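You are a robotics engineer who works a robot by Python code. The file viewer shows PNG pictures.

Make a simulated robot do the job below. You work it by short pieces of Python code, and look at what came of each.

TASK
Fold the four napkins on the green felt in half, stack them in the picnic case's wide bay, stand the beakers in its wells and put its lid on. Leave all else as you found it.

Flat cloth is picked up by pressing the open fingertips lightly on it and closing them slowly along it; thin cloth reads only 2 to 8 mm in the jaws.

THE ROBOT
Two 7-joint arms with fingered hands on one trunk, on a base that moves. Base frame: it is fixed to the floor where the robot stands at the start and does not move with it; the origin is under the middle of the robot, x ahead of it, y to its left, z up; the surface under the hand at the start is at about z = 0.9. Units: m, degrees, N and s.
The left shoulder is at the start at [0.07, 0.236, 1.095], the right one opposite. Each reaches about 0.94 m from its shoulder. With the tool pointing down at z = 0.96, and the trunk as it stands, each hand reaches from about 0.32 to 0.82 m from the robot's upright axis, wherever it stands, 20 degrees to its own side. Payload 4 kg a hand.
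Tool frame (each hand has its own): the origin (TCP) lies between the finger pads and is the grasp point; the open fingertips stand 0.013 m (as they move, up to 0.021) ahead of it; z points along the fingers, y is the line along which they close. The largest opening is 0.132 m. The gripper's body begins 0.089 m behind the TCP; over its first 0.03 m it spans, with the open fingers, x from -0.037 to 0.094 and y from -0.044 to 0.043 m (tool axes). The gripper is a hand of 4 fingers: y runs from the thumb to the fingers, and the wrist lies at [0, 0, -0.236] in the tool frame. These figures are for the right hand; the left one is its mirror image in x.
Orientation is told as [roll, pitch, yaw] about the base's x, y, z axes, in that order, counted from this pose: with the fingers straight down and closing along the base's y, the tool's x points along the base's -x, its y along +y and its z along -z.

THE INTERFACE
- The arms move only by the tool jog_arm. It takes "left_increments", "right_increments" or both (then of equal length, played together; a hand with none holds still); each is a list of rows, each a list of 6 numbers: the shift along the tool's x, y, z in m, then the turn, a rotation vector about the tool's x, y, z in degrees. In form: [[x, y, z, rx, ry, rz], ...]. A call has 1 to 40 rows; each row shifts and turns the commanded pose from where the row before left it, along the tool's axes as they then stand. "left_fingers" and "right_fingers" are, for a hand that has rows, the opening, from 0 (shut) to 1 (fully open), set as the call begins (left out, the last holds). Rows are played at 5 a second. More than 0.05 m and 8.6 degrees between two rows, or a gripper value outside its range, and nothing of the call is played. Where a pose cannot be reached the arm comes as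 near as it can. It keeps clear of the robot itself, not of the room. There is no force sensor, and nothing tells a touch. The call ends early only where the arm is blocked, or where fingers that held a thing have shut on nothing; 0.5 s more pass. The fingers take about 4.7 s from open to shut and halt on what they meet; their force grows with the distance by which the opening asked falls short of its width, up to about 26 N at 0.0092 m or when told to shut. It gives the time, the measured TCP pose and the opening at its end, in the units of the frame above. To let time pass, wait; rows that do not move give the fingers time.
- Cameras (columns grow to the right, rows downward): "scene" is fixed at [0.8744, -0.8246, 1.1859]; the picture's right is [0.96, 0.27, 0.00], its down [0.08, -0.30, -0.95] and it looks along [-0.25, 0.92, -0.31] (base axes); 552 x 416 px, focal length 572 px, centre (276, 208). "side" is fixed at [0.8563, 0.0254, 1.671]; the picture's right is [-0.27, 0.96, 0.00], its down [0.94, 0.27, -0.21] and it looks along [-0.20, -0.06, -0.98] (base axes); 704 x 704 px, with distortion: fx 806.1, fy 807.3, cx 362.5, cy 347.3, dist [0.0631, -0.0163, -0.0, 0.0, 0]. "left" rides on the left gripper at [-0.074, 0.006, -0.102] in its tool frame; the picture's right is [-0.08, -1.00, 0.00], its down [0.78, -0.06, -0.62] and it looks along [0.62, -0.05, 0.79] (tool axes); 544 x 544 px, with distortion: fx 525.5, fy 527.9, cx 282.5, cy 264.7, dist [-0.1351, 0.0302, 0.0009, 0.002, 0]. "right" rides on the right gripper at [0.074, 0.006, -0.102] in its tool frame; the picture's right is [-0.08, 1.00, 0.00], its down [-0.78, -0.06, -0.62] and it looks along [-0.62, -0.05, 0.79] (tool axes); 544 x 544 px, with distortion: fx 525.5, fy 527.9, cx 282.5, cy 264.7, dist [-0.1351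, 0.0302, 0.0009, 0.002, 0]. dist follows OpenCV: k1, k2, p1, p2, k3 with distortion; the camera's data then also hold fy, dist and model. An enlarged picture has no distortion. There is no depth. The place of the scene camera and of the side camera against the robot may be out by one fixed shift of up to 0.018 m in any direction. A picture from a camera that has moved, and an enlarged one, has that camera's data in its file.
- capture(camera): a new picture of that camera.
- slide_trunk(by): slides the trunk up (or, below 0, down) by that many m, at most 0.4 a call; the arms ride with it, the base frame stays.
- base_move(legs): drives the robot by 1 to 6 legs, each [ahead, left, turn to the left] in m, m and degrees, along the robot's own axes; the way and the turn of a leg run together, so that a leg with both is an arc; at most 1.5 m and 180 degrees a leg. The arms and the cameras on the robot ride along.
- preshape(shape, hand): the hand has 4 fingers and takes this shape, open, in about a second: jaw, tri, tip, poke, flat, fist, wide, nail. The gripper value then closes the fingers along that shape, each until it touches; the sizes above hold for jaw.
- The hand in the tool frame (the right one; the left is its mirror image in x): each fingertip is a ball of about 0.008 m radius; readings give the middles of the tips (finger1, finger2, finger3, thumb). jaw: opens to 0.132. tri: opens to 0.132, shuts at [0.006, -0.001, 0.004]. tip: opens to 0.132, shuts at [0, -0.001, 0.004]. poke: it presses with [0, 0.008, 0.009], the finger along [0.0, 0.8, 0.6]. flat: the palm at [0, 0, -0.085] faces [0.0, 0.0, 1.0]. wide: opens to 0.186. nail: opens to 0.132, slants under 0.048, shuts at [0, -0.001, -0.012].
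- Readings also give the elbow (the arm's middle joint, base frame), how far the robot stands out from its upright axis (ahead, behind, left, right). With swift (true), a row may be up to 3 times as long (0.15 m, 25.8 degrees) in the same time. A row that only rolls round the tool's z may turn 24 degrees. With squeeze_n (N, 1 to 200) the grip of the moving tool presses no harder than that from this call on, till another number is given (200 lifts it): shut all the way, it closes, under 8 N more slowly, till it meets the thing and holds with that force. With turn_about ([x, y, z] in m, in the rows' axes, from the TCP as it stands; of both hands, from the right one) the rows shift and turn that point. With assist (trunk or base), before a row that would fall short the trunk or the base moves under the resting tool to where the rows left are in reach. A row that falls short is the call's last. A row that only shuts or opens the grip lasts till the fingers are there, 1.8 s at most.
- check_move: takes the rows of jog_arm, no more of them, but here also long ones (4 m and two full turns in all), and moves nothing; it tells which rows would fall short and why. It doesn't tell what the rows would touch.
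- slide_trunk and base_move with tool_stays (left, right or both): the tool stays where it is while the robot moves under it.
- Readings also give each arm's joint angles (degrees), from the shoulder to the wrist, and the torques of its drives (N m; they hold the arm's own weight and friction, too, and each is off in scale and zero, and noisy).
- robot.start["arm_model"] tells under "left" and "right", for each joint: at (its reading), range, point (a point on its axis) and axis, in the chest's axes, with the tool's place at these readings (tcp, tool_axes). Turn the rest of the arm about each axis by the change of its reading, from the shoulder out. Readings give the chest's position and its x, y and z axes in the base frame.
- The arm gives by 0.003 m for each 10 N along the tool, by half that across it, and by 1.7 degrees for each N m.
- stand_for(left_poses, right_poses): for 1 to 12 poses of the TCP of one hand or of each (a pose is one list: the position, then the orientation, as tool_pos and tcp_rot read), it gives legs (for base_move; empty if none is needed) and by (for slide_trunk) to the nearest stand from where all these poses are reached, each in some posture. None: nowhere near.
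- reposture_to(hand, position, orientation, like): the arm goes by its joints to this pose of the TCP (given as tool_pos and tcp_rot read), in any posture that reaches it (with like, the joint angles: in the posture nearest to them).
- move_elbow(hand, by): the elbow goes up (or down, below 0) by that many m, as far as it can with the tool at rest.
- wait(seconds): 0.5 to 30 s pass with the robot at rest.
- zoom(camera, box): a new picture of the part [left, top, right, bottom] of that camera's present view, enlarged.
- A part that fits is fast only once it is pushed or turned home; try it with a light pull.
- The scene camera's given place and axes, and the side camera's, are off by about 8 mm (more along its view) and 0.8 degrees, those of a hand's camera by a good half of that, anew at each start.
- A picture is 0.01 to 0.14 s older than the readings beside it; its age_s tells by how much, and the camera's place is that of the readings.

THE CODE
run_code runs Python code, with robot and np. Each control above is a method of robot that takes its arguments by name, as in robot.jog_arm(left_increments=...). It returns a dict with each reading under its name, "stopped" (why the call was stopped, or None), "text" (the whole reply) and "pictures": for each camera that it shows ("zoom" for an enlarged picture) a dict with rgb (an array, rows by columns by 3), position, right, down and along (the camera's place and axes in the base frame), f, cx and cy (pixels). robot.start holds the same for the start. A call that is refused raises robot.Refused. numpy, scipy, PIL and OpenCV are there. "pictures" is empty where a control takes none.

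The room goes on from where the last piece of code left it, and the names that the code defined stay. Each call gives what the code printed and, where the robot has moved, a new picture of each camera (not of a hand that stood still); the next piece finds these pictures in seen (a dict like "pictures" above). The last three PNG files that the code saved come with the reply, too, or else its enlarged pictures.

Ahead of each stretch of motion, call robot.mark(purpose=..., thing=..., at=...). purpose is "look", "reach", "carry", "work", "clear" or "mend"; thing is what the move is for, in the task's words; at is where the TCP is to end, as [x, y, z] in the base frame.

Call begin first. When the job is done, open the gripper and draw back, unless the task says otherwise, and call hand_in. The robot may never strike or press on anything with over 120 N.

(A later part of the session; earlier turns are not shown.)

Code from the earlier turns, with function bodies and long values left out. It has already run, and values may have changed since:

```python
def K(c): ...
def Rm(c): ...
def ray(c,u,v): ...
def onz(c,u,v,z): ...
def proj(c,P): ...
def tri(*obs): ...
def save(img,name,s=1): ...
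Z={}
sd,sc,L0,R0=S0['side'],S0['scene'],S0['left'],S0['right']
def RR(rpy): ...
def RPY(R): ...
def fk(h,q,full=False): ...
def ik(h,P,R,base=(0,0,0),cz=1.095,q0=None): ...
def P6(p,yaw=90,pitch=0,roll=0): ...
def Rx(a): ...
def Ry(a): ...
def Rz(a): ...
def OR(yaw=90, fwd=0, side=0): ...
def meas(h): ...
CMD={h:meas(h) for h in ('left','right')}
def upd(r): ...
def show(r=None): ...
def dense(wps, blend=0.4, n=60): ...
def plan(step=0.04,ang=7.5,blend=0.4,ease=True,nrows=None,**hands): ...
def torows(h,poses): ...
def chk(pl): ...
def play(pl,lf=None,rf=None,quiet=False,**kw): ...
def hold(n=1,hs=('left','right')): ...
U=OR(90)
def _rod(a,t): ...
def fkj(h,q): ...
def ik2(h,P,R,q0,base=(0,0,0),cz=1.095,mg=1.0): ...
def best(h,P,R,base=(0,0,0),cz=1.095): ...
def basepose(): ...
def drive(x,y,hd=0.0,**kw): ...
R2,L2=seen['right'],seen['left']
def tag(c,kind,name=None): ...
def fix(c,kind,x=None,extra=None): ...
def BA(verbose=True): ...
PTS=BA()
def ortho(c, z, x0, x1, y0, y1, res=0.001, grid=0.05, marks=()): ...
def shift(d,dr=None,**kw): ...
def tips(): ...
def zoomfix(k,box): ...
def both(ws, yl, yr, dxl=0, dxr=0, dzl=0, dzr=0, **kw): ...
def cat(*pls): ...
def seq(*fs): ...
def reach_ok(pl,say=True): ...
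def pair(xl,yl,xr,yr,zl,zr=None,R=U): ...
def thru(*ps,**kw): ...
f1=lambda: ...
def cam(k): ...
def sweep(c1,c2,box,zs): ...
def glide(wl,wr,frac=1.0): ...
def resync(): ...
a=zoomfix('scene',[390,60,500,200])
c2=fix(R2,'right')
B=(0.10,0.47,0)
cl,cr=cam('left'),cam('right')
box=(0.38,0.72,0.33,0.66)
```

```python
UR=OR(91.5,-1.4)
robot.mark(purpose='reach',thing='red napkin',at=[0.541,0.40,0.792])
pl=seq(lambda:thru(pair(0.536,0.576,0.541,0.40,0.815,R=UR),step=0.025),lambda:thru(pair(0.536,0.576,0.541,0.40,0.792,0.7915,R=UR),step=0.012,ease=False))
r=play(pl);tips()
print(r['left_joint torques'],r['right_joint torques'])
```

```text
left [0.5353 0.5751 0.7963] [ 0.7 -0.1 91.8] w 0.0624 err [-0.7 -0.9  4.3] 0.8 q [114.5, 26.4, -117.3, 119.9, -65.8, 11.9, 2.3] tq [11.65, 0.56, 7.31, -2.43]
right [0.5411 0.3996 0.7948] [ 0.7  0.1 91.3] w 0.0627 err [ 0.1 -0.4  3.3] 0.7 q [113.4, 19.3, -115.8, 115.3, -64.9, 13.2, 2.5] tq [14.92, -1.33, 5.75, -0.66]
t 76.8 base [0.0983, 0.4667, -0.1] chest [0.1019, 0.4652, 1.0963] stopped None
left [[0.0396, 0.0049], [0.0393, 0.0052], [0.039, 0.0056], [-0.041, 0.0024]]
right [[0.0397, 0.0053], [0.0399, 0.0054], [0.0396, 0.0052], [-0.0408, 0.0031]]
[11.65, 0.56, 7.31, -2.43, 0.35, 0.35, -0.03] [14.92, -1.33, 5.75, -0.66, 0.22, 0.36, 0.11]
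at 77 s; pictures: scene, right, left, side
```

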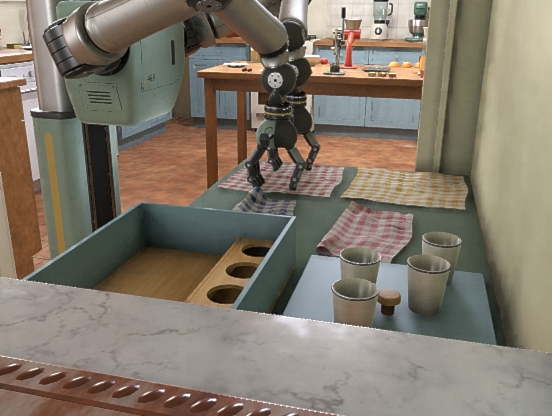

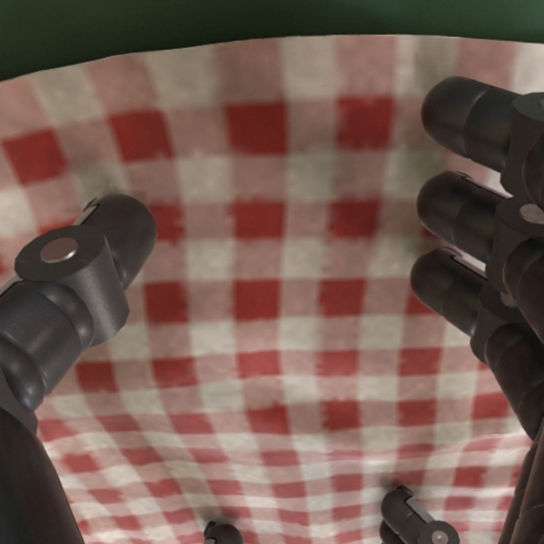

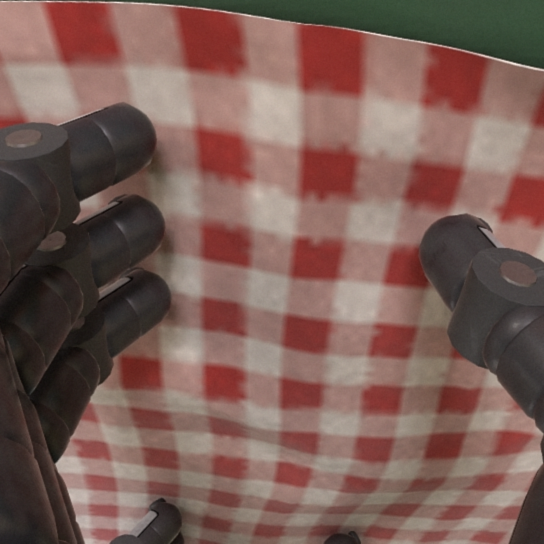

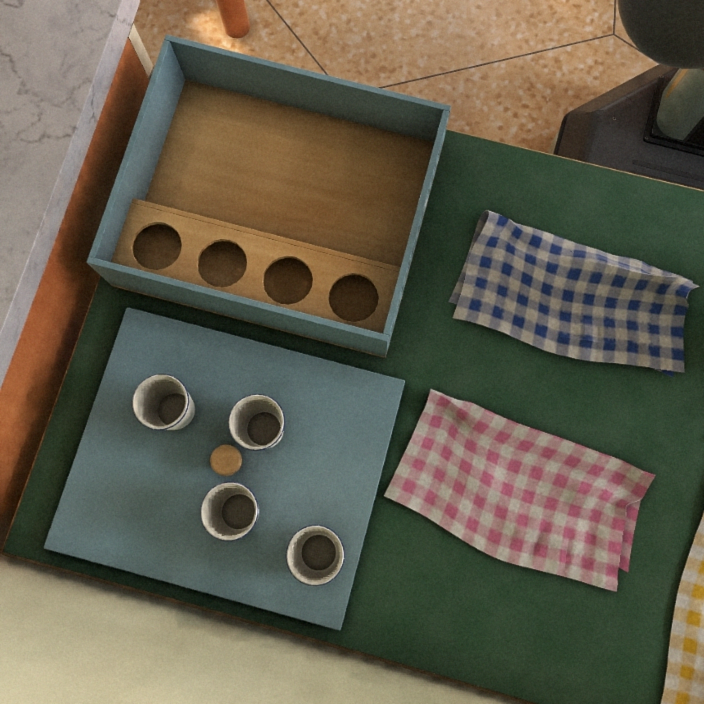

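```python
robot.mark(purpose='work',thing='red napkin',at=[0.57,0.40,0.792])
def rows_x(dxs,fws,yaw,dz=0):
    return {h:[(CMD[h][0]+np.array([np.cos(np.radians(yaw-90))*dx,np.sin(np.radians(yaw-90))*dx,dz]),OR(yaw,fw)) for dx,fw in zip(dxs,fws)] for h in CMD}
r=play(rows_x([0.0028,0.0056,0.0084,0.011],[-0.8,-0.9,-1.1,-1.3],91.5,-0.0003),lf=0.305,rf=0.305);tips()
print(r['left_joint torques'],r['right_joint torques'])
a=robot.zoom(camera='scene', box=[205,140,365,220])['pictures']['zoom'];save(a['rgb'],'o2.png',1.5)
```

```text
left [0.544  0.5752 0.7954] [ 1.6  0.2 91.7] w 0.0389 err [-3.  -1.1  3.7] 0.4 q [114.0, 26.3, -117.6, 117.4, -65.6, 13.2, 0.0] tq [14.34, 0.9, 7.92, -4.14]
right [0.5512 0.4004 0.7941] [ 1.2 -0.2 91.3] w 0.0386 err [-0.8  0.1  2.9] 0.3 q [113.5, 18.8, -116.8, 113.0, -64.0, 14.4, 0.7] tq [15.85, -0.81, 6.57, -2.02]
t 78.1 base [0.0983, 0.4667, -0.1] chest [0.1018, 0.4652, 1.0968] stopped None
left [[0.0263, 0.0035], [0.0288, 0.0046], [0.0284, 0.0053], [-0.0222, 0.0012]]
right [[0.0276, 0.0034], [0.0268, 0.0038], [0.0268, 0.0043], [-0.0243, 0.0021]]
[14.34, 0.9, 7.92, -4.14, -0.06, -1.13, 0.06] [15.85, -0.81, 6.57, -2.02, -0.05, -0.34, 0.11]
at 78 s; pictures: scene, right, left, side, o2.png
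```

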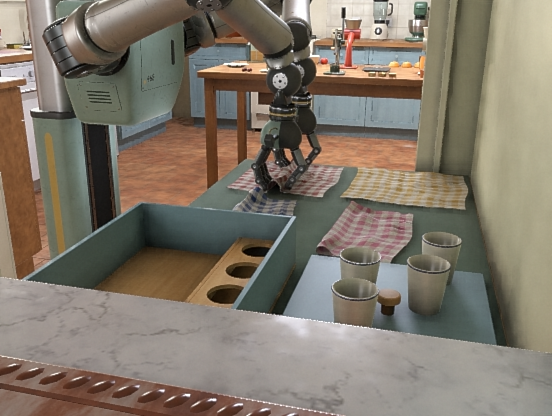

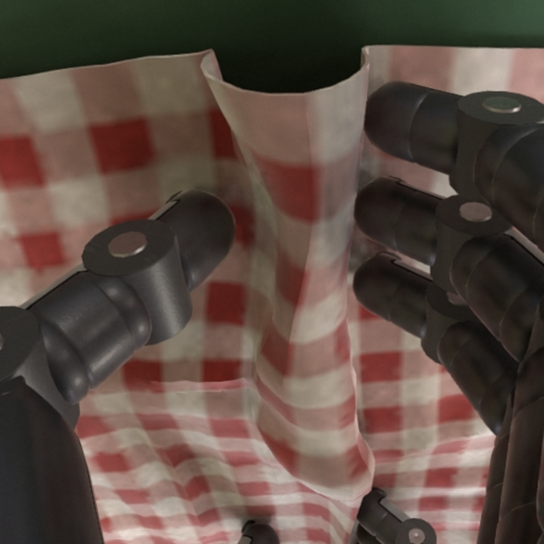

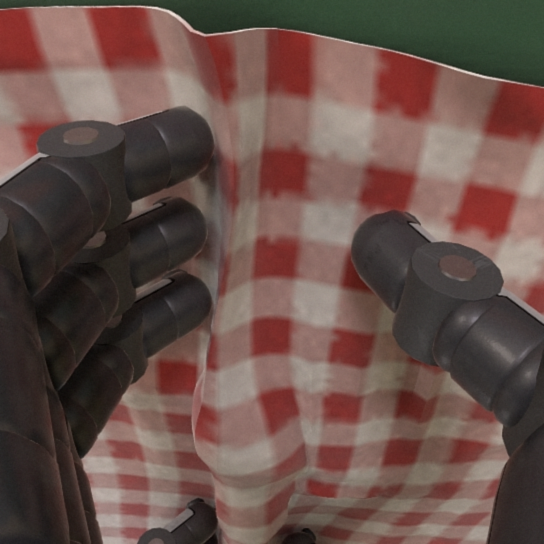

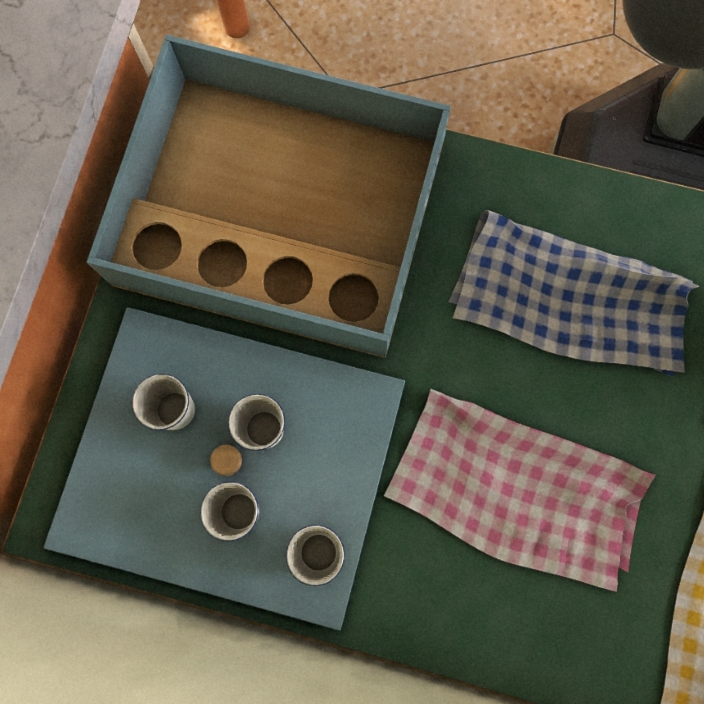

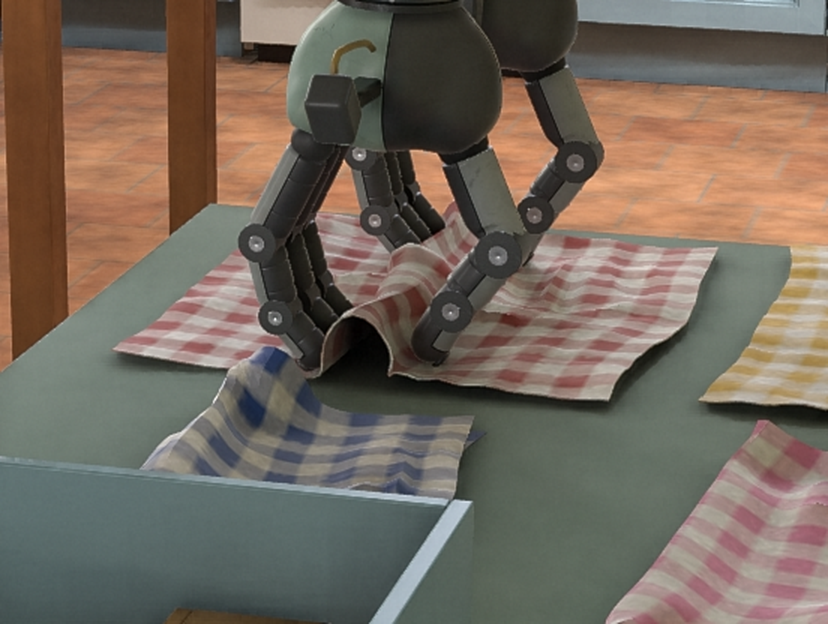

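```python
n=8
r=play(rows_x([min(0.0028*(i+1),0.0195) for i in range(n)],np.linspace(-1.4,-2.5,n),91.5,0.0003),lf=0,rf=0,squeeze_n=10);tips()
a=zoomfix('scene',[205,140,365,220]);save(a['rgb'],'o2.png',1.5)
save(np.hstack([ortho(c,0.786,*box) for c in (cam('left'),cam('right'),a)]),'o1.png',1.4)
```

```text
left [0.5647 0.575  0.7982] [ 2.8  0.  91.6] w 0.0 err [-1.8 -1.8  6.2] 0.3 q [113.8, 25.1, -117.8, 112.3, -66.4, 16.1, -3.8] tq [16.02, 1.36, 8.96, -3.29]
right [0.5731 0.4006 0.7947] [ 2.2 -0.2 91.5] w 0.0056 err [ 1.6 -0.2  3.2] 0.3 q [113.1, 17.9, -117.4, 107.8, -64.4, 17.0, -3.5] tq [18.32, 0.25, 7.89, -1.7]
t 80.9 base [0.0984, 0.4667, -0.1] chest [0.1038, 0.4652, 1.0968] stopped stopped in row 8 (right hand): the held thing left the tool; the commanded pose is now the measured one
STOPPED time: 80.9
left_tool_pos: [0.5647, 0.575, 0.7982]
left_tcp_rot: [2.8, 0.0, 91.6]
left_gripper_width: 0.0
left_shape: jaw
left_fingertips: [[-0.0236, 0.0071, 0.0039], [0.0004, 0.0134, 0.006], [0.023, 0.0107, 0.0042], [0.0, -0.004, 0.0024]]
left_joint angles: [113.8, 25.1, -117.8, 112.3, -66.4, 16.1, -3.8]
left_joint torques: [16.02, 1.36, 8.96, -3.29, -0.09, -0.44, 0.12]
left_elbow: [0.4739, 0.8231, 1.2148]
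right_tool_pos: [0.5731, 0.4006, 0.7947]
right_tcp_rot: [2.2, -0.2, 91.5]
right_gripper_width: 0.0056
right_shape: jaw
right_fingertips: [[0.0225, 0.0208, 0.0045], [0.0007, 0.0167, 0.0048], [-0.0228, 0.0108, 0.0044], [0.0002, -0.001, 0.0022]]
right_joint angles: [113.1, 17.9, -117.4, 107.8, -64.4, 17.0, -3.5]
right_joint torques: [18.32, 0.25, 7.89, -1.7, -0.26, 0.04, 0.17]
right_elbow: [0.488, 0.15, 1.2171]
left joints allow a turn about the tool's z of: [180.0, -180.0]
right joints allow a turn about the tool's z of: [180.0, -180.0]
trunk travel left (down, up): [-0.577, 0.363]
robot x, y, heading: [0.0984, 0.4667, -0.1]
stands out: [0.52, 0.29, 0.43, 0.39]
chest position: [0.1038, 0.4652, 1.0968]
chest axes: [[1.0, 0.001, -0.0035], [-0.001, 1.0, -0.0001], [0.0035, 0.0001, 1.0]]
stopped in row 8 (right hand): the held thing left the tool; the commanded pose is now the measured one
Traceback (most recent call last):
  File "code46", line 3, in <module>
    r=play(rows_x([min(0.0028*(i+1),0.0195) for i in range(n)],np.linspace(-1.4,-2.5,n),91.5,0.0003),lf=0,rf=0,squeeze_n=10);tips()
  File "code7", line 60, in play
    raise RuntimeError('stopped: '+str(r['stopped']))
RuntimeError: stopped: stopped in row 8 (right hand): the held thing left the tool; the commanded pose is now the measured one
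at 81 s; pictures: scene, right, left, side
```

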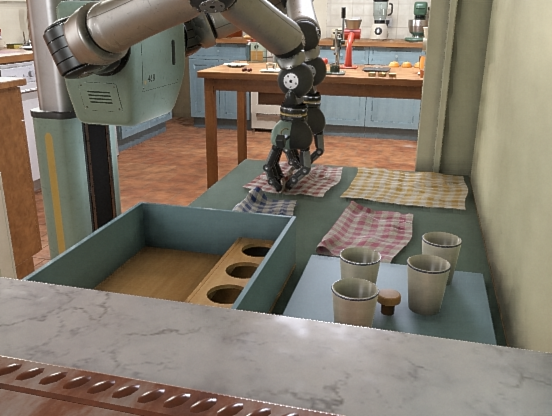

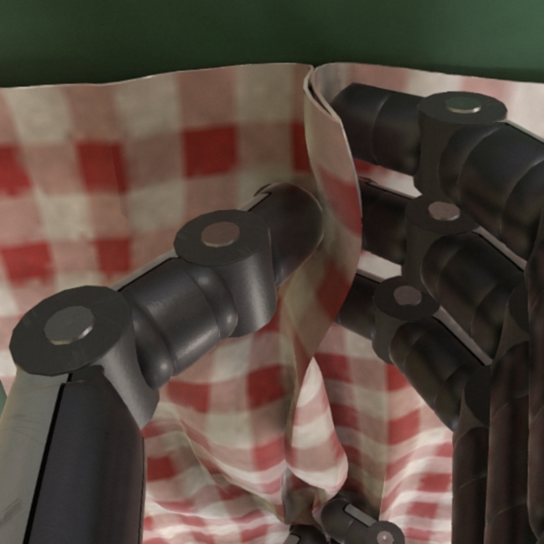

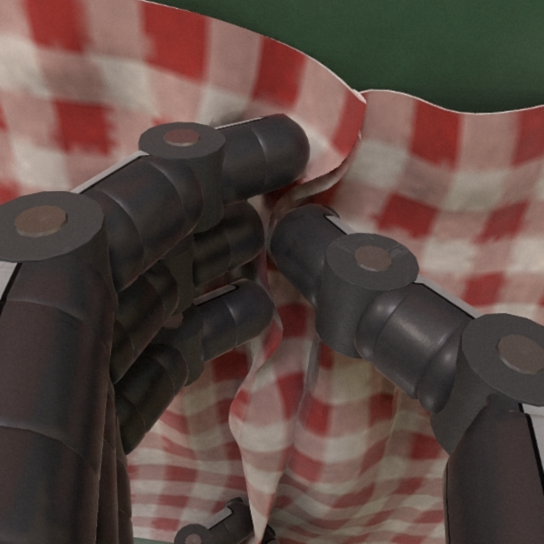

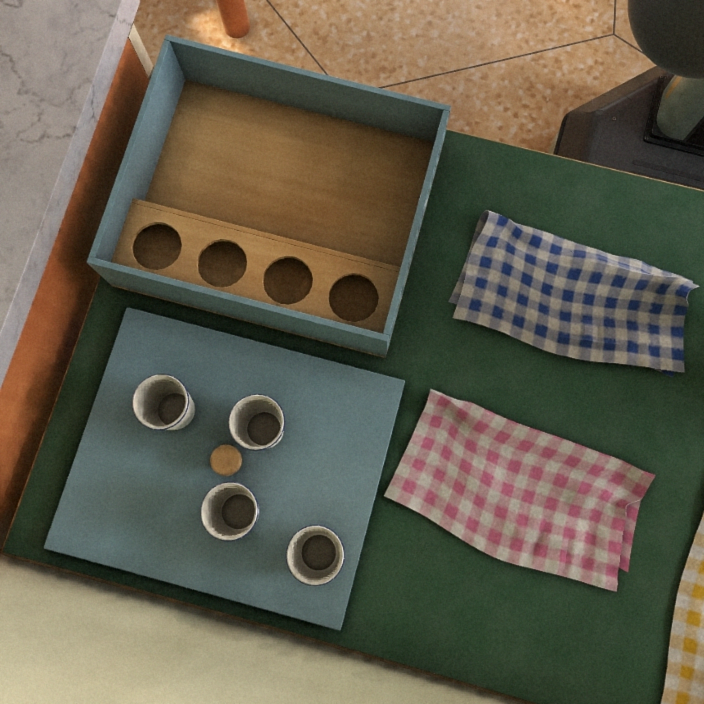

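```python
resync()
a=zoomfix('scene',[205,140,365,220]);save(a['rgb'],'o2.png',1.5)
save(np.hstack([ortho(c,0.786,*box) for c in (cam('left'),cam('right'),a)]),'o1.png',1.4)
save(np.hstack([robot.zoom(camera=k,box=[170,70,410,400])['pictures']['zoom']['rgb'] for k in('left','right')]),'o3.png',1.2)
```

```text
at 81 s; pictures: o2.png, o1.png, o3.png
```

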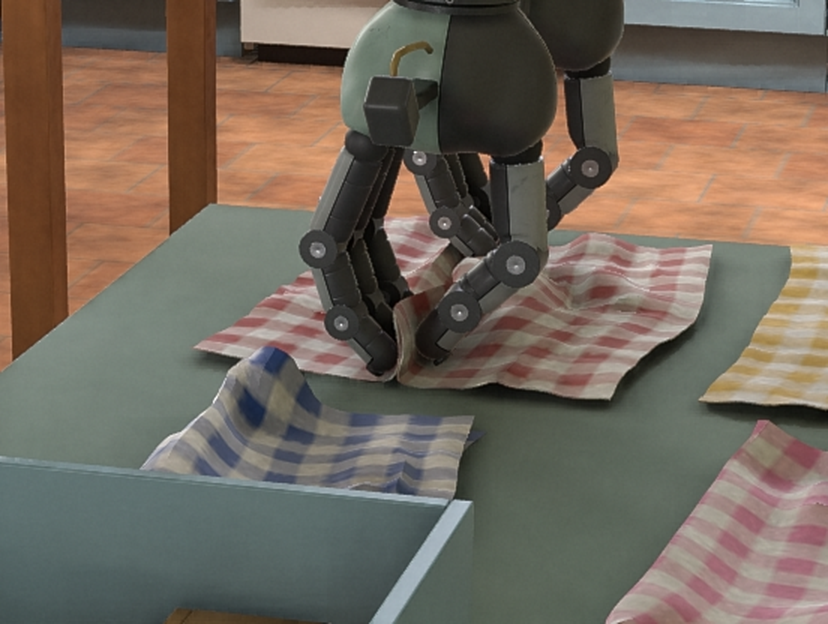

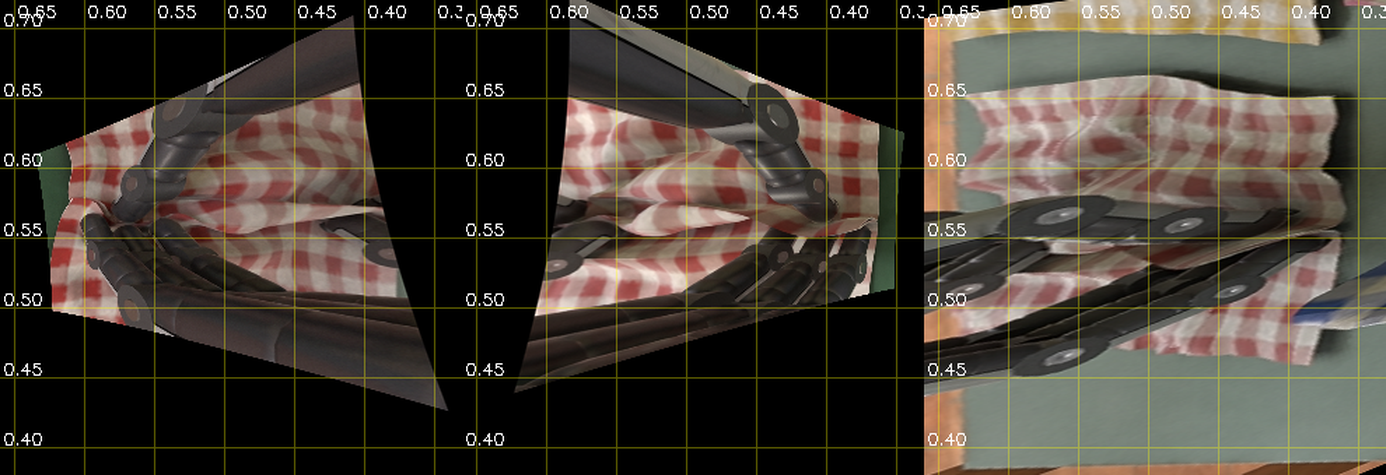

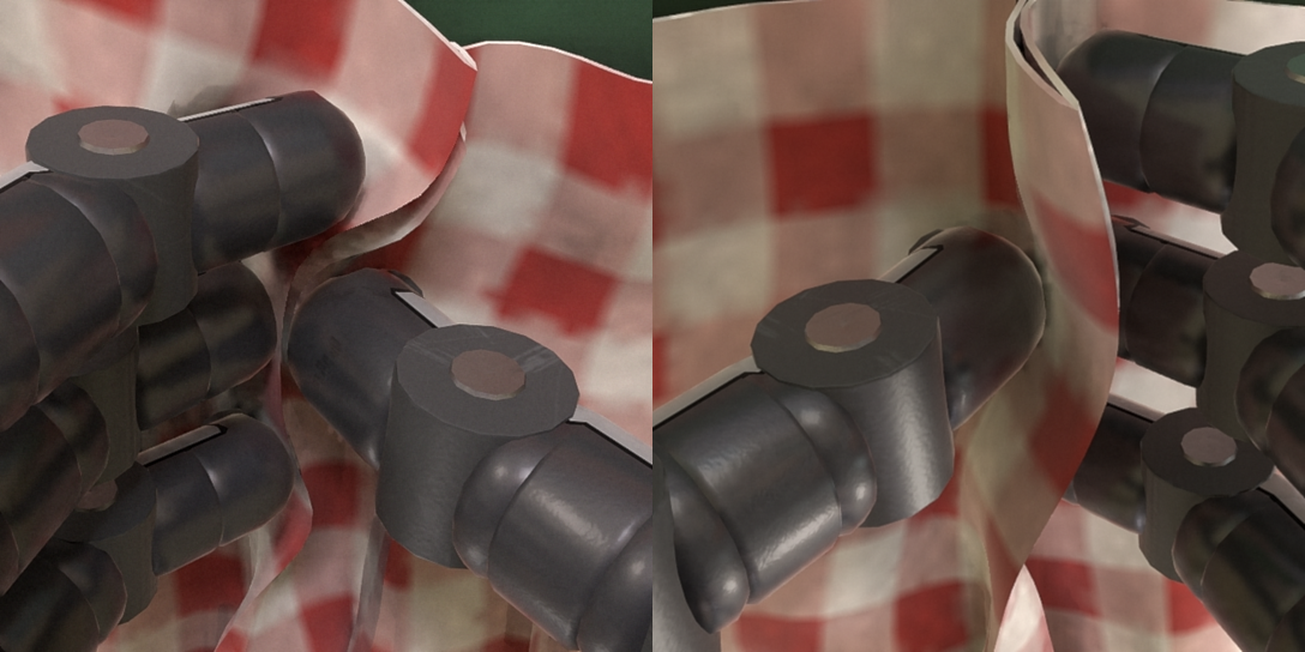

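```python
robot.mark(purpose='work',thing='red napkin',at=[0.62,0.40,0.92])
r=play(thru(pair(0.568,0.576,0.572,0.40,0.83,R=OR(91,0)),step=0.012),lf=0,rf=0);tips()
a=zoomfix('scene',[205,120,365,220]);save(a['rgb'],'o2.png',1.5)
```

```text
left [0.5679 0.576  0.8301] [ 0.   0.1 91.3] w 0.0 err [-0.1  0.   0.1] 0.3 q [117.3, 26.5, -115.6, 114.9, -68.2, 16.5, -2.6] tq [15.78, 0.63, 9.1, -3.37]
right [0.5712 0.4003 0.831 ] [ 0.2 -0.2 91.2] w 0.0033 err [-0.8  0.3  1. ] 0.3 q [116.9, 19.4, -114.7, 110.7, -66.6, 18.4, -1.6] tq [17.85, -0.5, 7.55, -2.76]
t 82.5 base [0.0983, 0.4667, -0.1] chest [0.1041, 0.4654, 1.0971] stopped None
left [[0.0041, 0.0039], [0.0134, 0.006], [0.0101, 0.0044], [-0.0028, 0.0019]]
right [[0.0163, 0.0037], [0.0182, 0.0039], [0.009, 0.0046], [0.0, 0.0013]]
at 83 s; pictures: scene, right, left, side, o2.png
```

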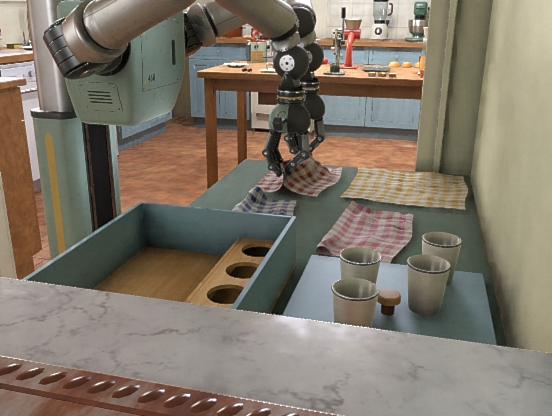

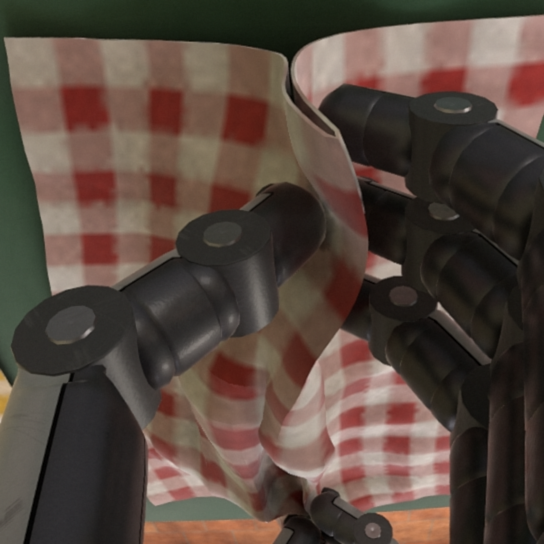

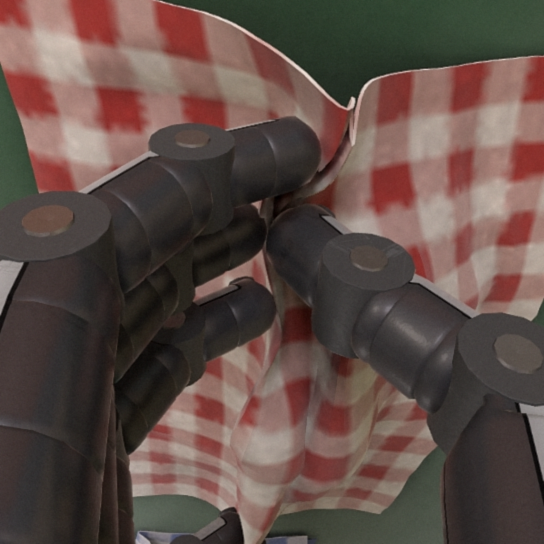

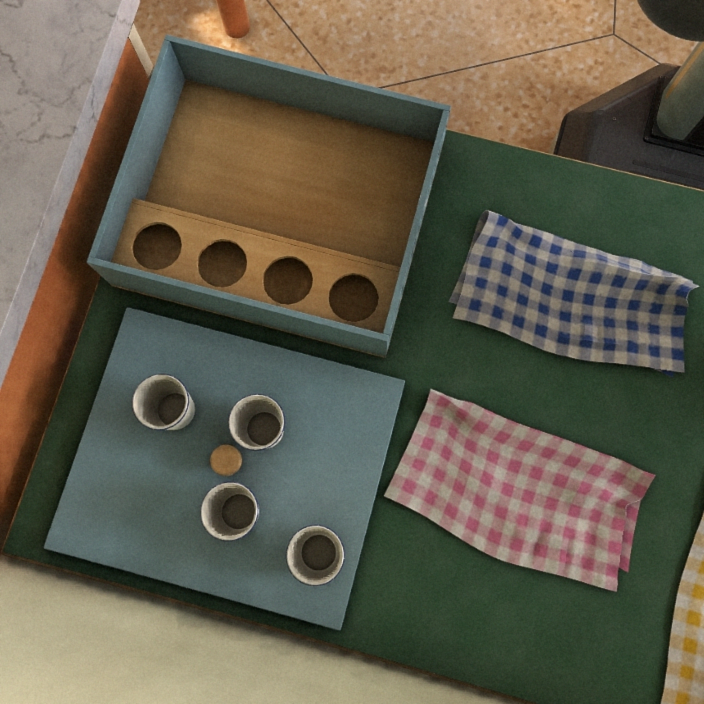

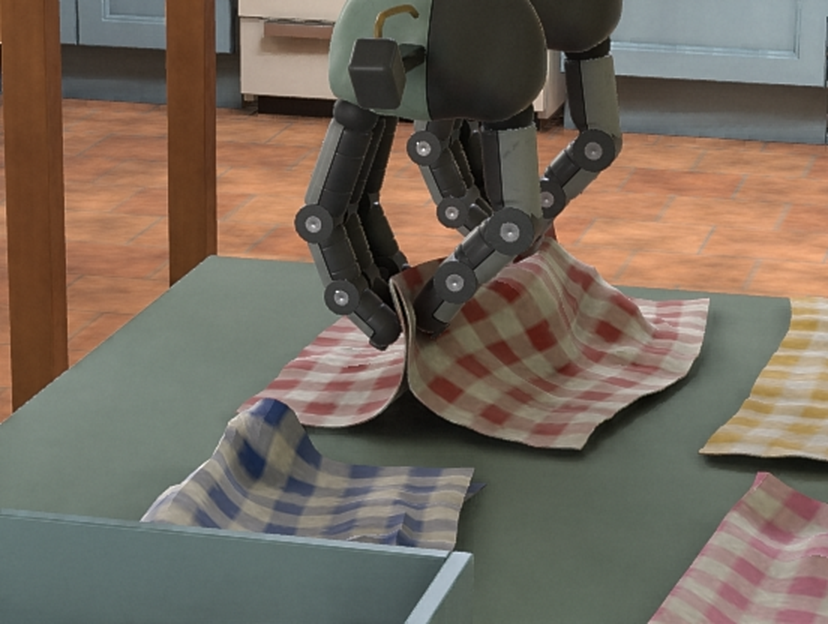

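```python
yl,yr=0.577,0.399
r=play(both([(0.572,0.90,OR(90,3)),(0.64,0.925,OR(90,6))],yl,yr,step=0.02));tips()
a=zoomfix('scene',[225,100,385,220]);save(a['rgb'],'o2.png',1.5)
```

```text
left [0.6395 0.5777 0.9255] [-6.1  0.3 90. ] w 0.0 err [-0.5  0.7  0.5] 0.3 q [125.8, 24.3, -114.1, 103.0, -72.8, 23.5, -13.4] tq [17.77, 0.56, 9.26, -4.54]
right [0.6398 0.3987 0.9265] [-5.7 -0.2 90.1] w 0.0033 err [-0.2 -0.3  1.5] 0.4 q [125.6, 17.5, -113.6, 99.4, -71.3, 25.6, -9.9] tq [18.33, 0.09, 7.47, -3.89]
t 84.6 base [0.0983, 0.4667, -0.1] chest [0.104, 0.4652, 1.0977] stopped None
left [[0.0041, 0.0039], [0.0134, 0.006], [0.0101, 0.0044], [-0.0028, 0.0019]]
right [[0.0163, 0.0037], [0.0182, 0.0039], [0.009, 0.0046], [0.0, 0.0013]]
at 85 s; pictures: scene, right, left, side, o2.png
```

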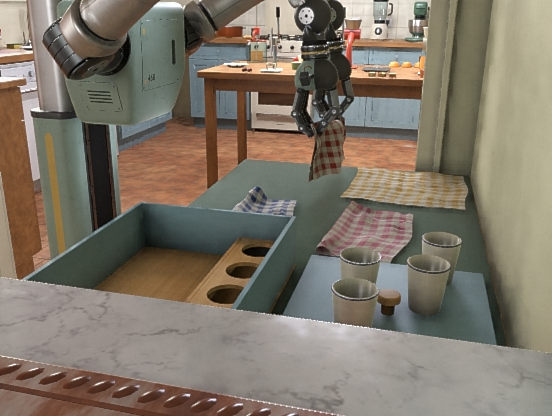

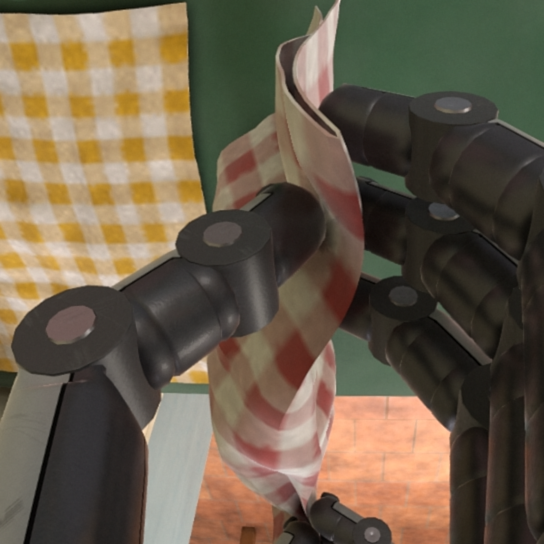

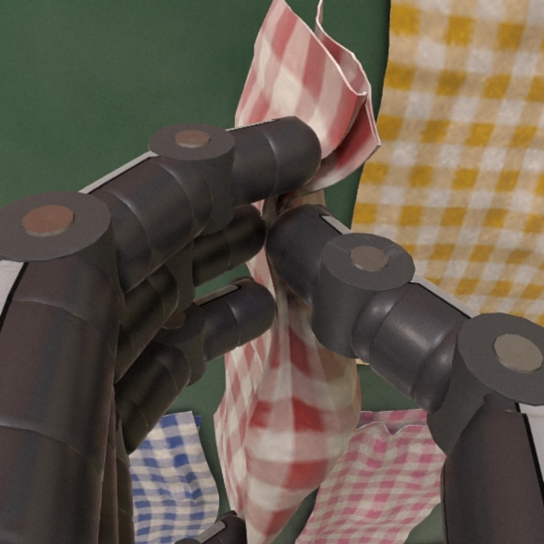

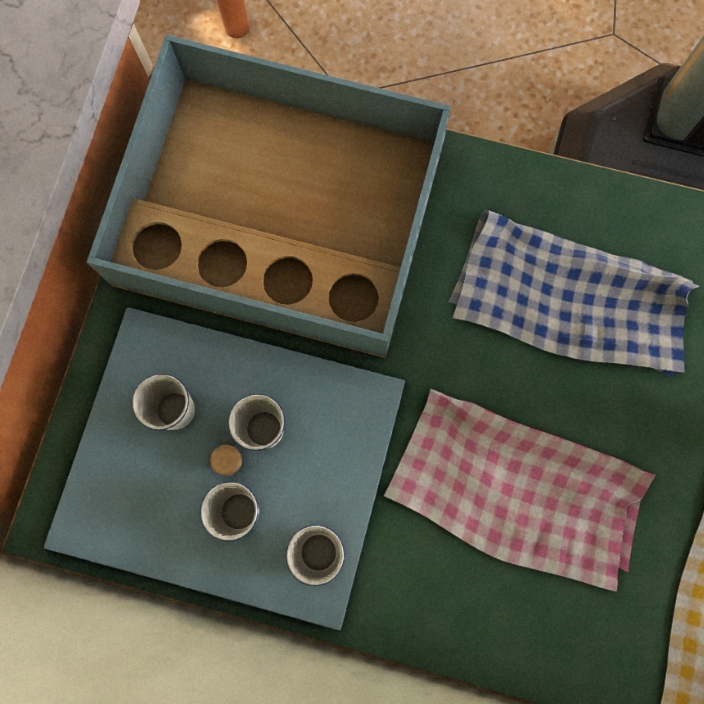

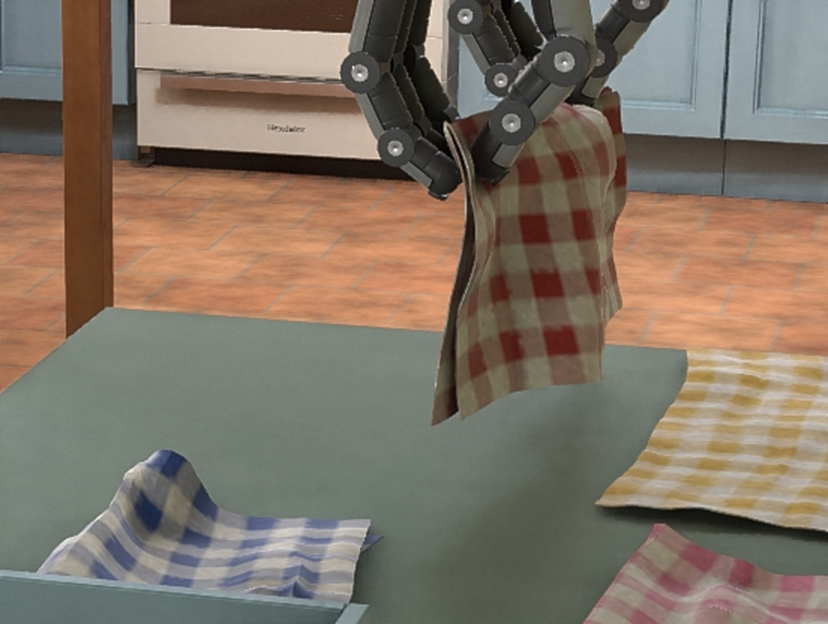

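```python
robot.mark(purpose='work',thing='red napkin',at=[0.52,yr,0.807])
f1=lambda:both([(0.632,0.888,OR(90,13)),(0.572,0.833,OR(90,22)),(0.52,0.806,OR(90,25))],yl,yr,step=0.016)
f2=lambda:seq(lambda:both([(0.50,0.811,OR(90,18))],yl,yr,nrows=7,ease=False),lambda:both([(0.468,0.813,OR(90,9)),(0.47,0.88,U)],yl,yr,step=0.018))
if reach_ok(seq(f1,f2)):
    r=play(f1())
    a=zoomfix('scene',[205,120,365,220]);save(a['rgb'],'o3.png',1.5)
    robot.mark(purpose='clear',thing='red napkin',at=[0.47,yr,0.88])
    r=play(f2(),lf=0.47,rf=0.47)
    a=zoomfix('scene',[205,120,365,220]);save(a['rgb'],'o2.png',1.5)
    save(np.hstack([ortho(c,0.79,*box) for c in (cam('left'),cam('right'))]),'o1.png',2)
```

```text
left [0.5197 0.5769 0.8061] [-25.1   0.1  89.9] w 0.0 err [-0.3 -0.1  0.1] 0.2 q [118.1, 20.9, -118.9, 141.8, -69.7, -19.9, 26.4] tq [14.1, 1.13, 6.95, -1.97]
right [0.5201 0.3987 0.8073] [-24.8  -0.2  90.1] w 0.0033 err [ 0.1 -0.3  1.3] 0.3 q [118.8, 12.2, -116.9, 137.3, -68.7, -16.3, 31.2] tq [14.46, 1.09, 5.73, -1.31]
t 88.7 base [0.0983, 0.4667, -0.1] chest [0.1035, 0.465, 1.0974] stopped None
left [0.4696 0.5773 0.8802] [-0.1  0.2 90. ] w 0.0624 err [-0.4  0.3  0.2] 0.2 q [126.5, 30.8, -109.3, 134.7, -68.1, 21.9, 12.8] tq [13.13, 0.33, 8.5, -4.06]
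right [0.4689 0.3987 0.8816] [-0.1  0.  90.2] w 0.0614 err [-1.1 -0.3  1.6] 0.2 q [125.3, 22.9, -106.8, 130.8, -66.9, 22.7, 17.6] tq [15.24, -1.05, 7.11, -3.01]
t 91.9 base [0.0983, 0.4667, -0.1] chest [0.1032, 0.4649, 1.0965] stopped None
at 92 s; pictures: scene, right, left, side, o3.png, o2.png, o1.png
```

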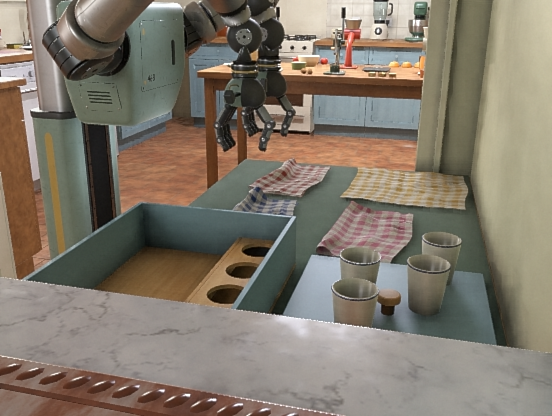

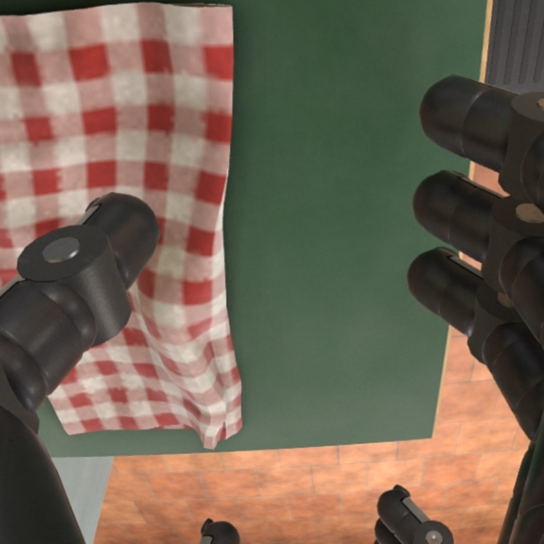

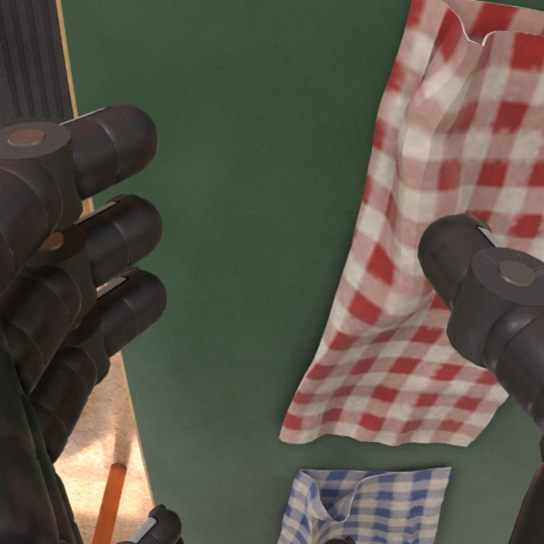

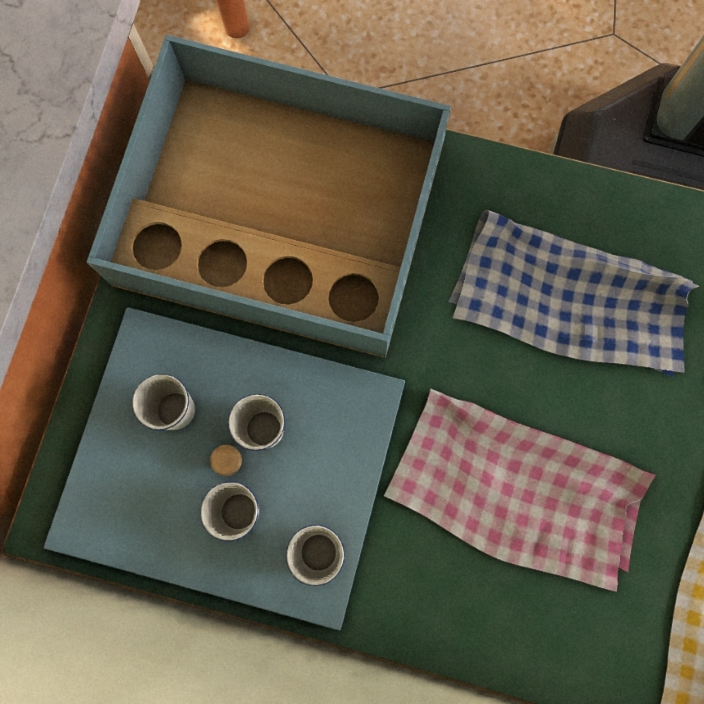

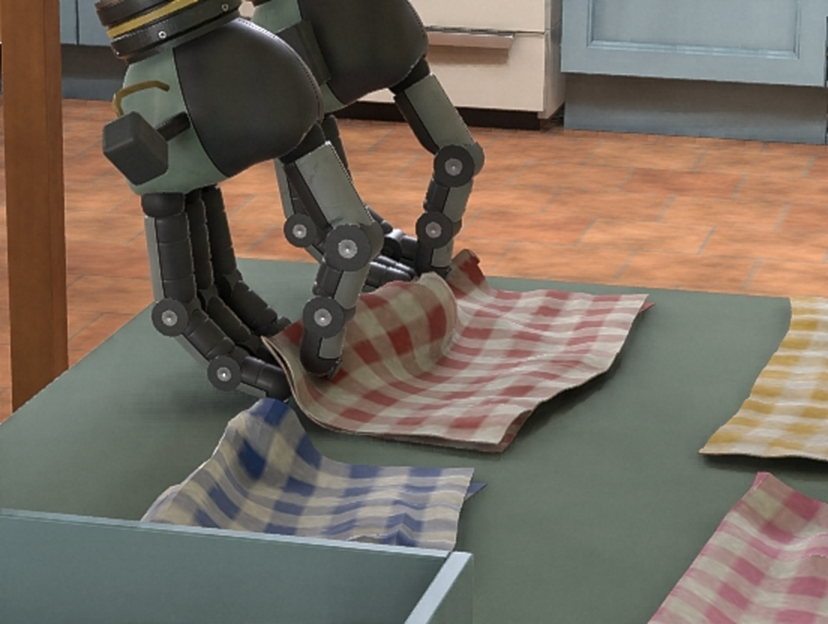

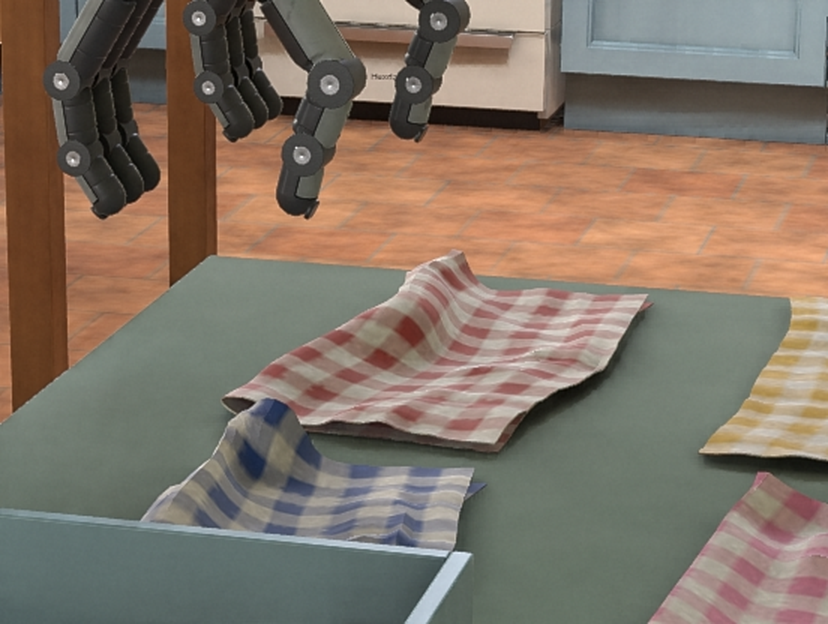

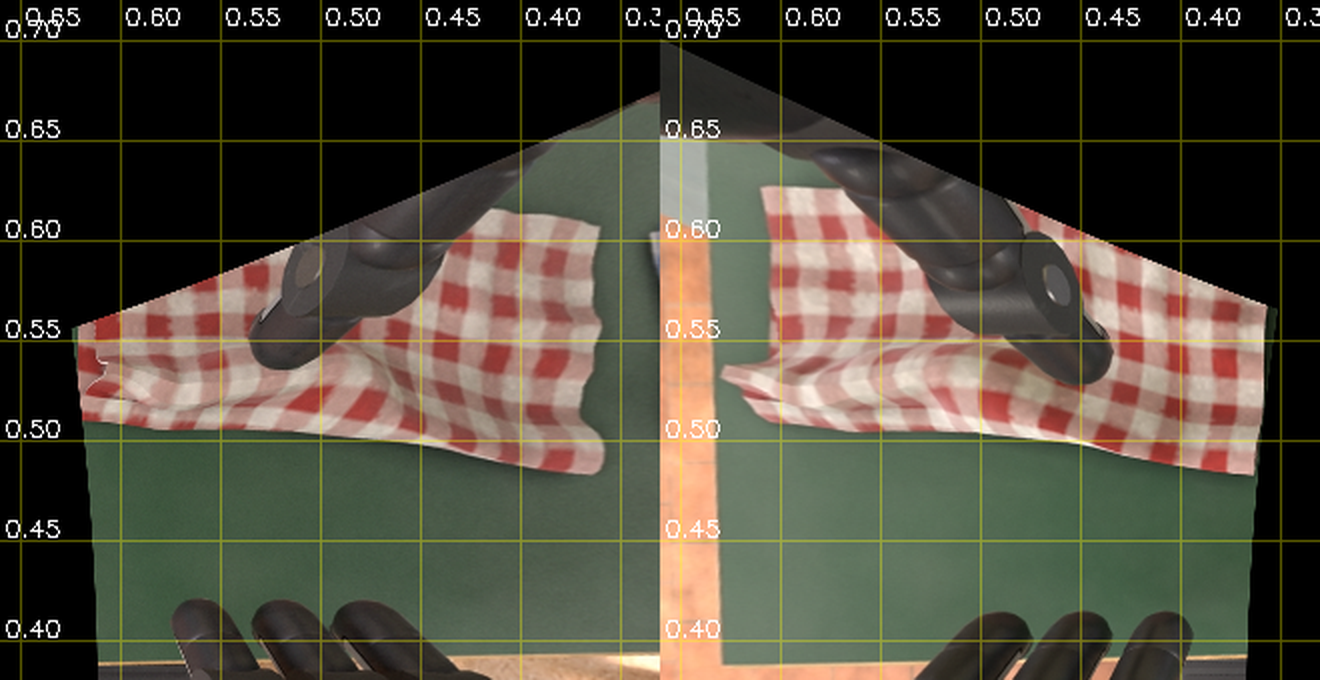

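```python
robot.mark(purpose='reach',thing='yellow napkin',at=[0.83,0.41,0.81])
pl=both([(0.68,0.885,OR(90,14)),(0.805,0.85,OR(90,24))],0.586,0.41,step=0.04)
if reach_ok(pl):
    r=play(pl)
    cl,cr=cam('left'),cam('right');boxy=(0.66,1.0,0.33,0.70)
    save(np.hstack([ortho(c,0.786,*boxy) for c in (cl,cr)]),'o1.png',1.8)
    a=zoomfix('scene',[320,70,500,220]);save(a['rgb'],'o2.png',1.5)
```

```text
left [0.8045 0.5866 0.8513] [-24.1  -0.1  90.1] w 0.0624 err [-0.5  0.6  1.3] 0.2 q [115.0, 17.5, -124.2, 83.6, -56.3, 4.2, -22.9] tq [19.91, 1.0, 9.03, -5.39]
right [0.8045 0.4098 0.8506] [-23.7   0.1  90.2] w 0.0614 err [-0.5 -0.2  0.6] 0.4 q [114.5, 8.1, -124.5, 78.1, -56.3, 7.2, -18.1] tq [22.9, 0.96, 7.64, -4.0]
t 94.3 base [0.0983, 0.4667, -0.1] chest [0.1047, 0.4654, 1.0976] stopped None
at 94 s; pictures: scene, right, left, side, o1.png, o2.png
```

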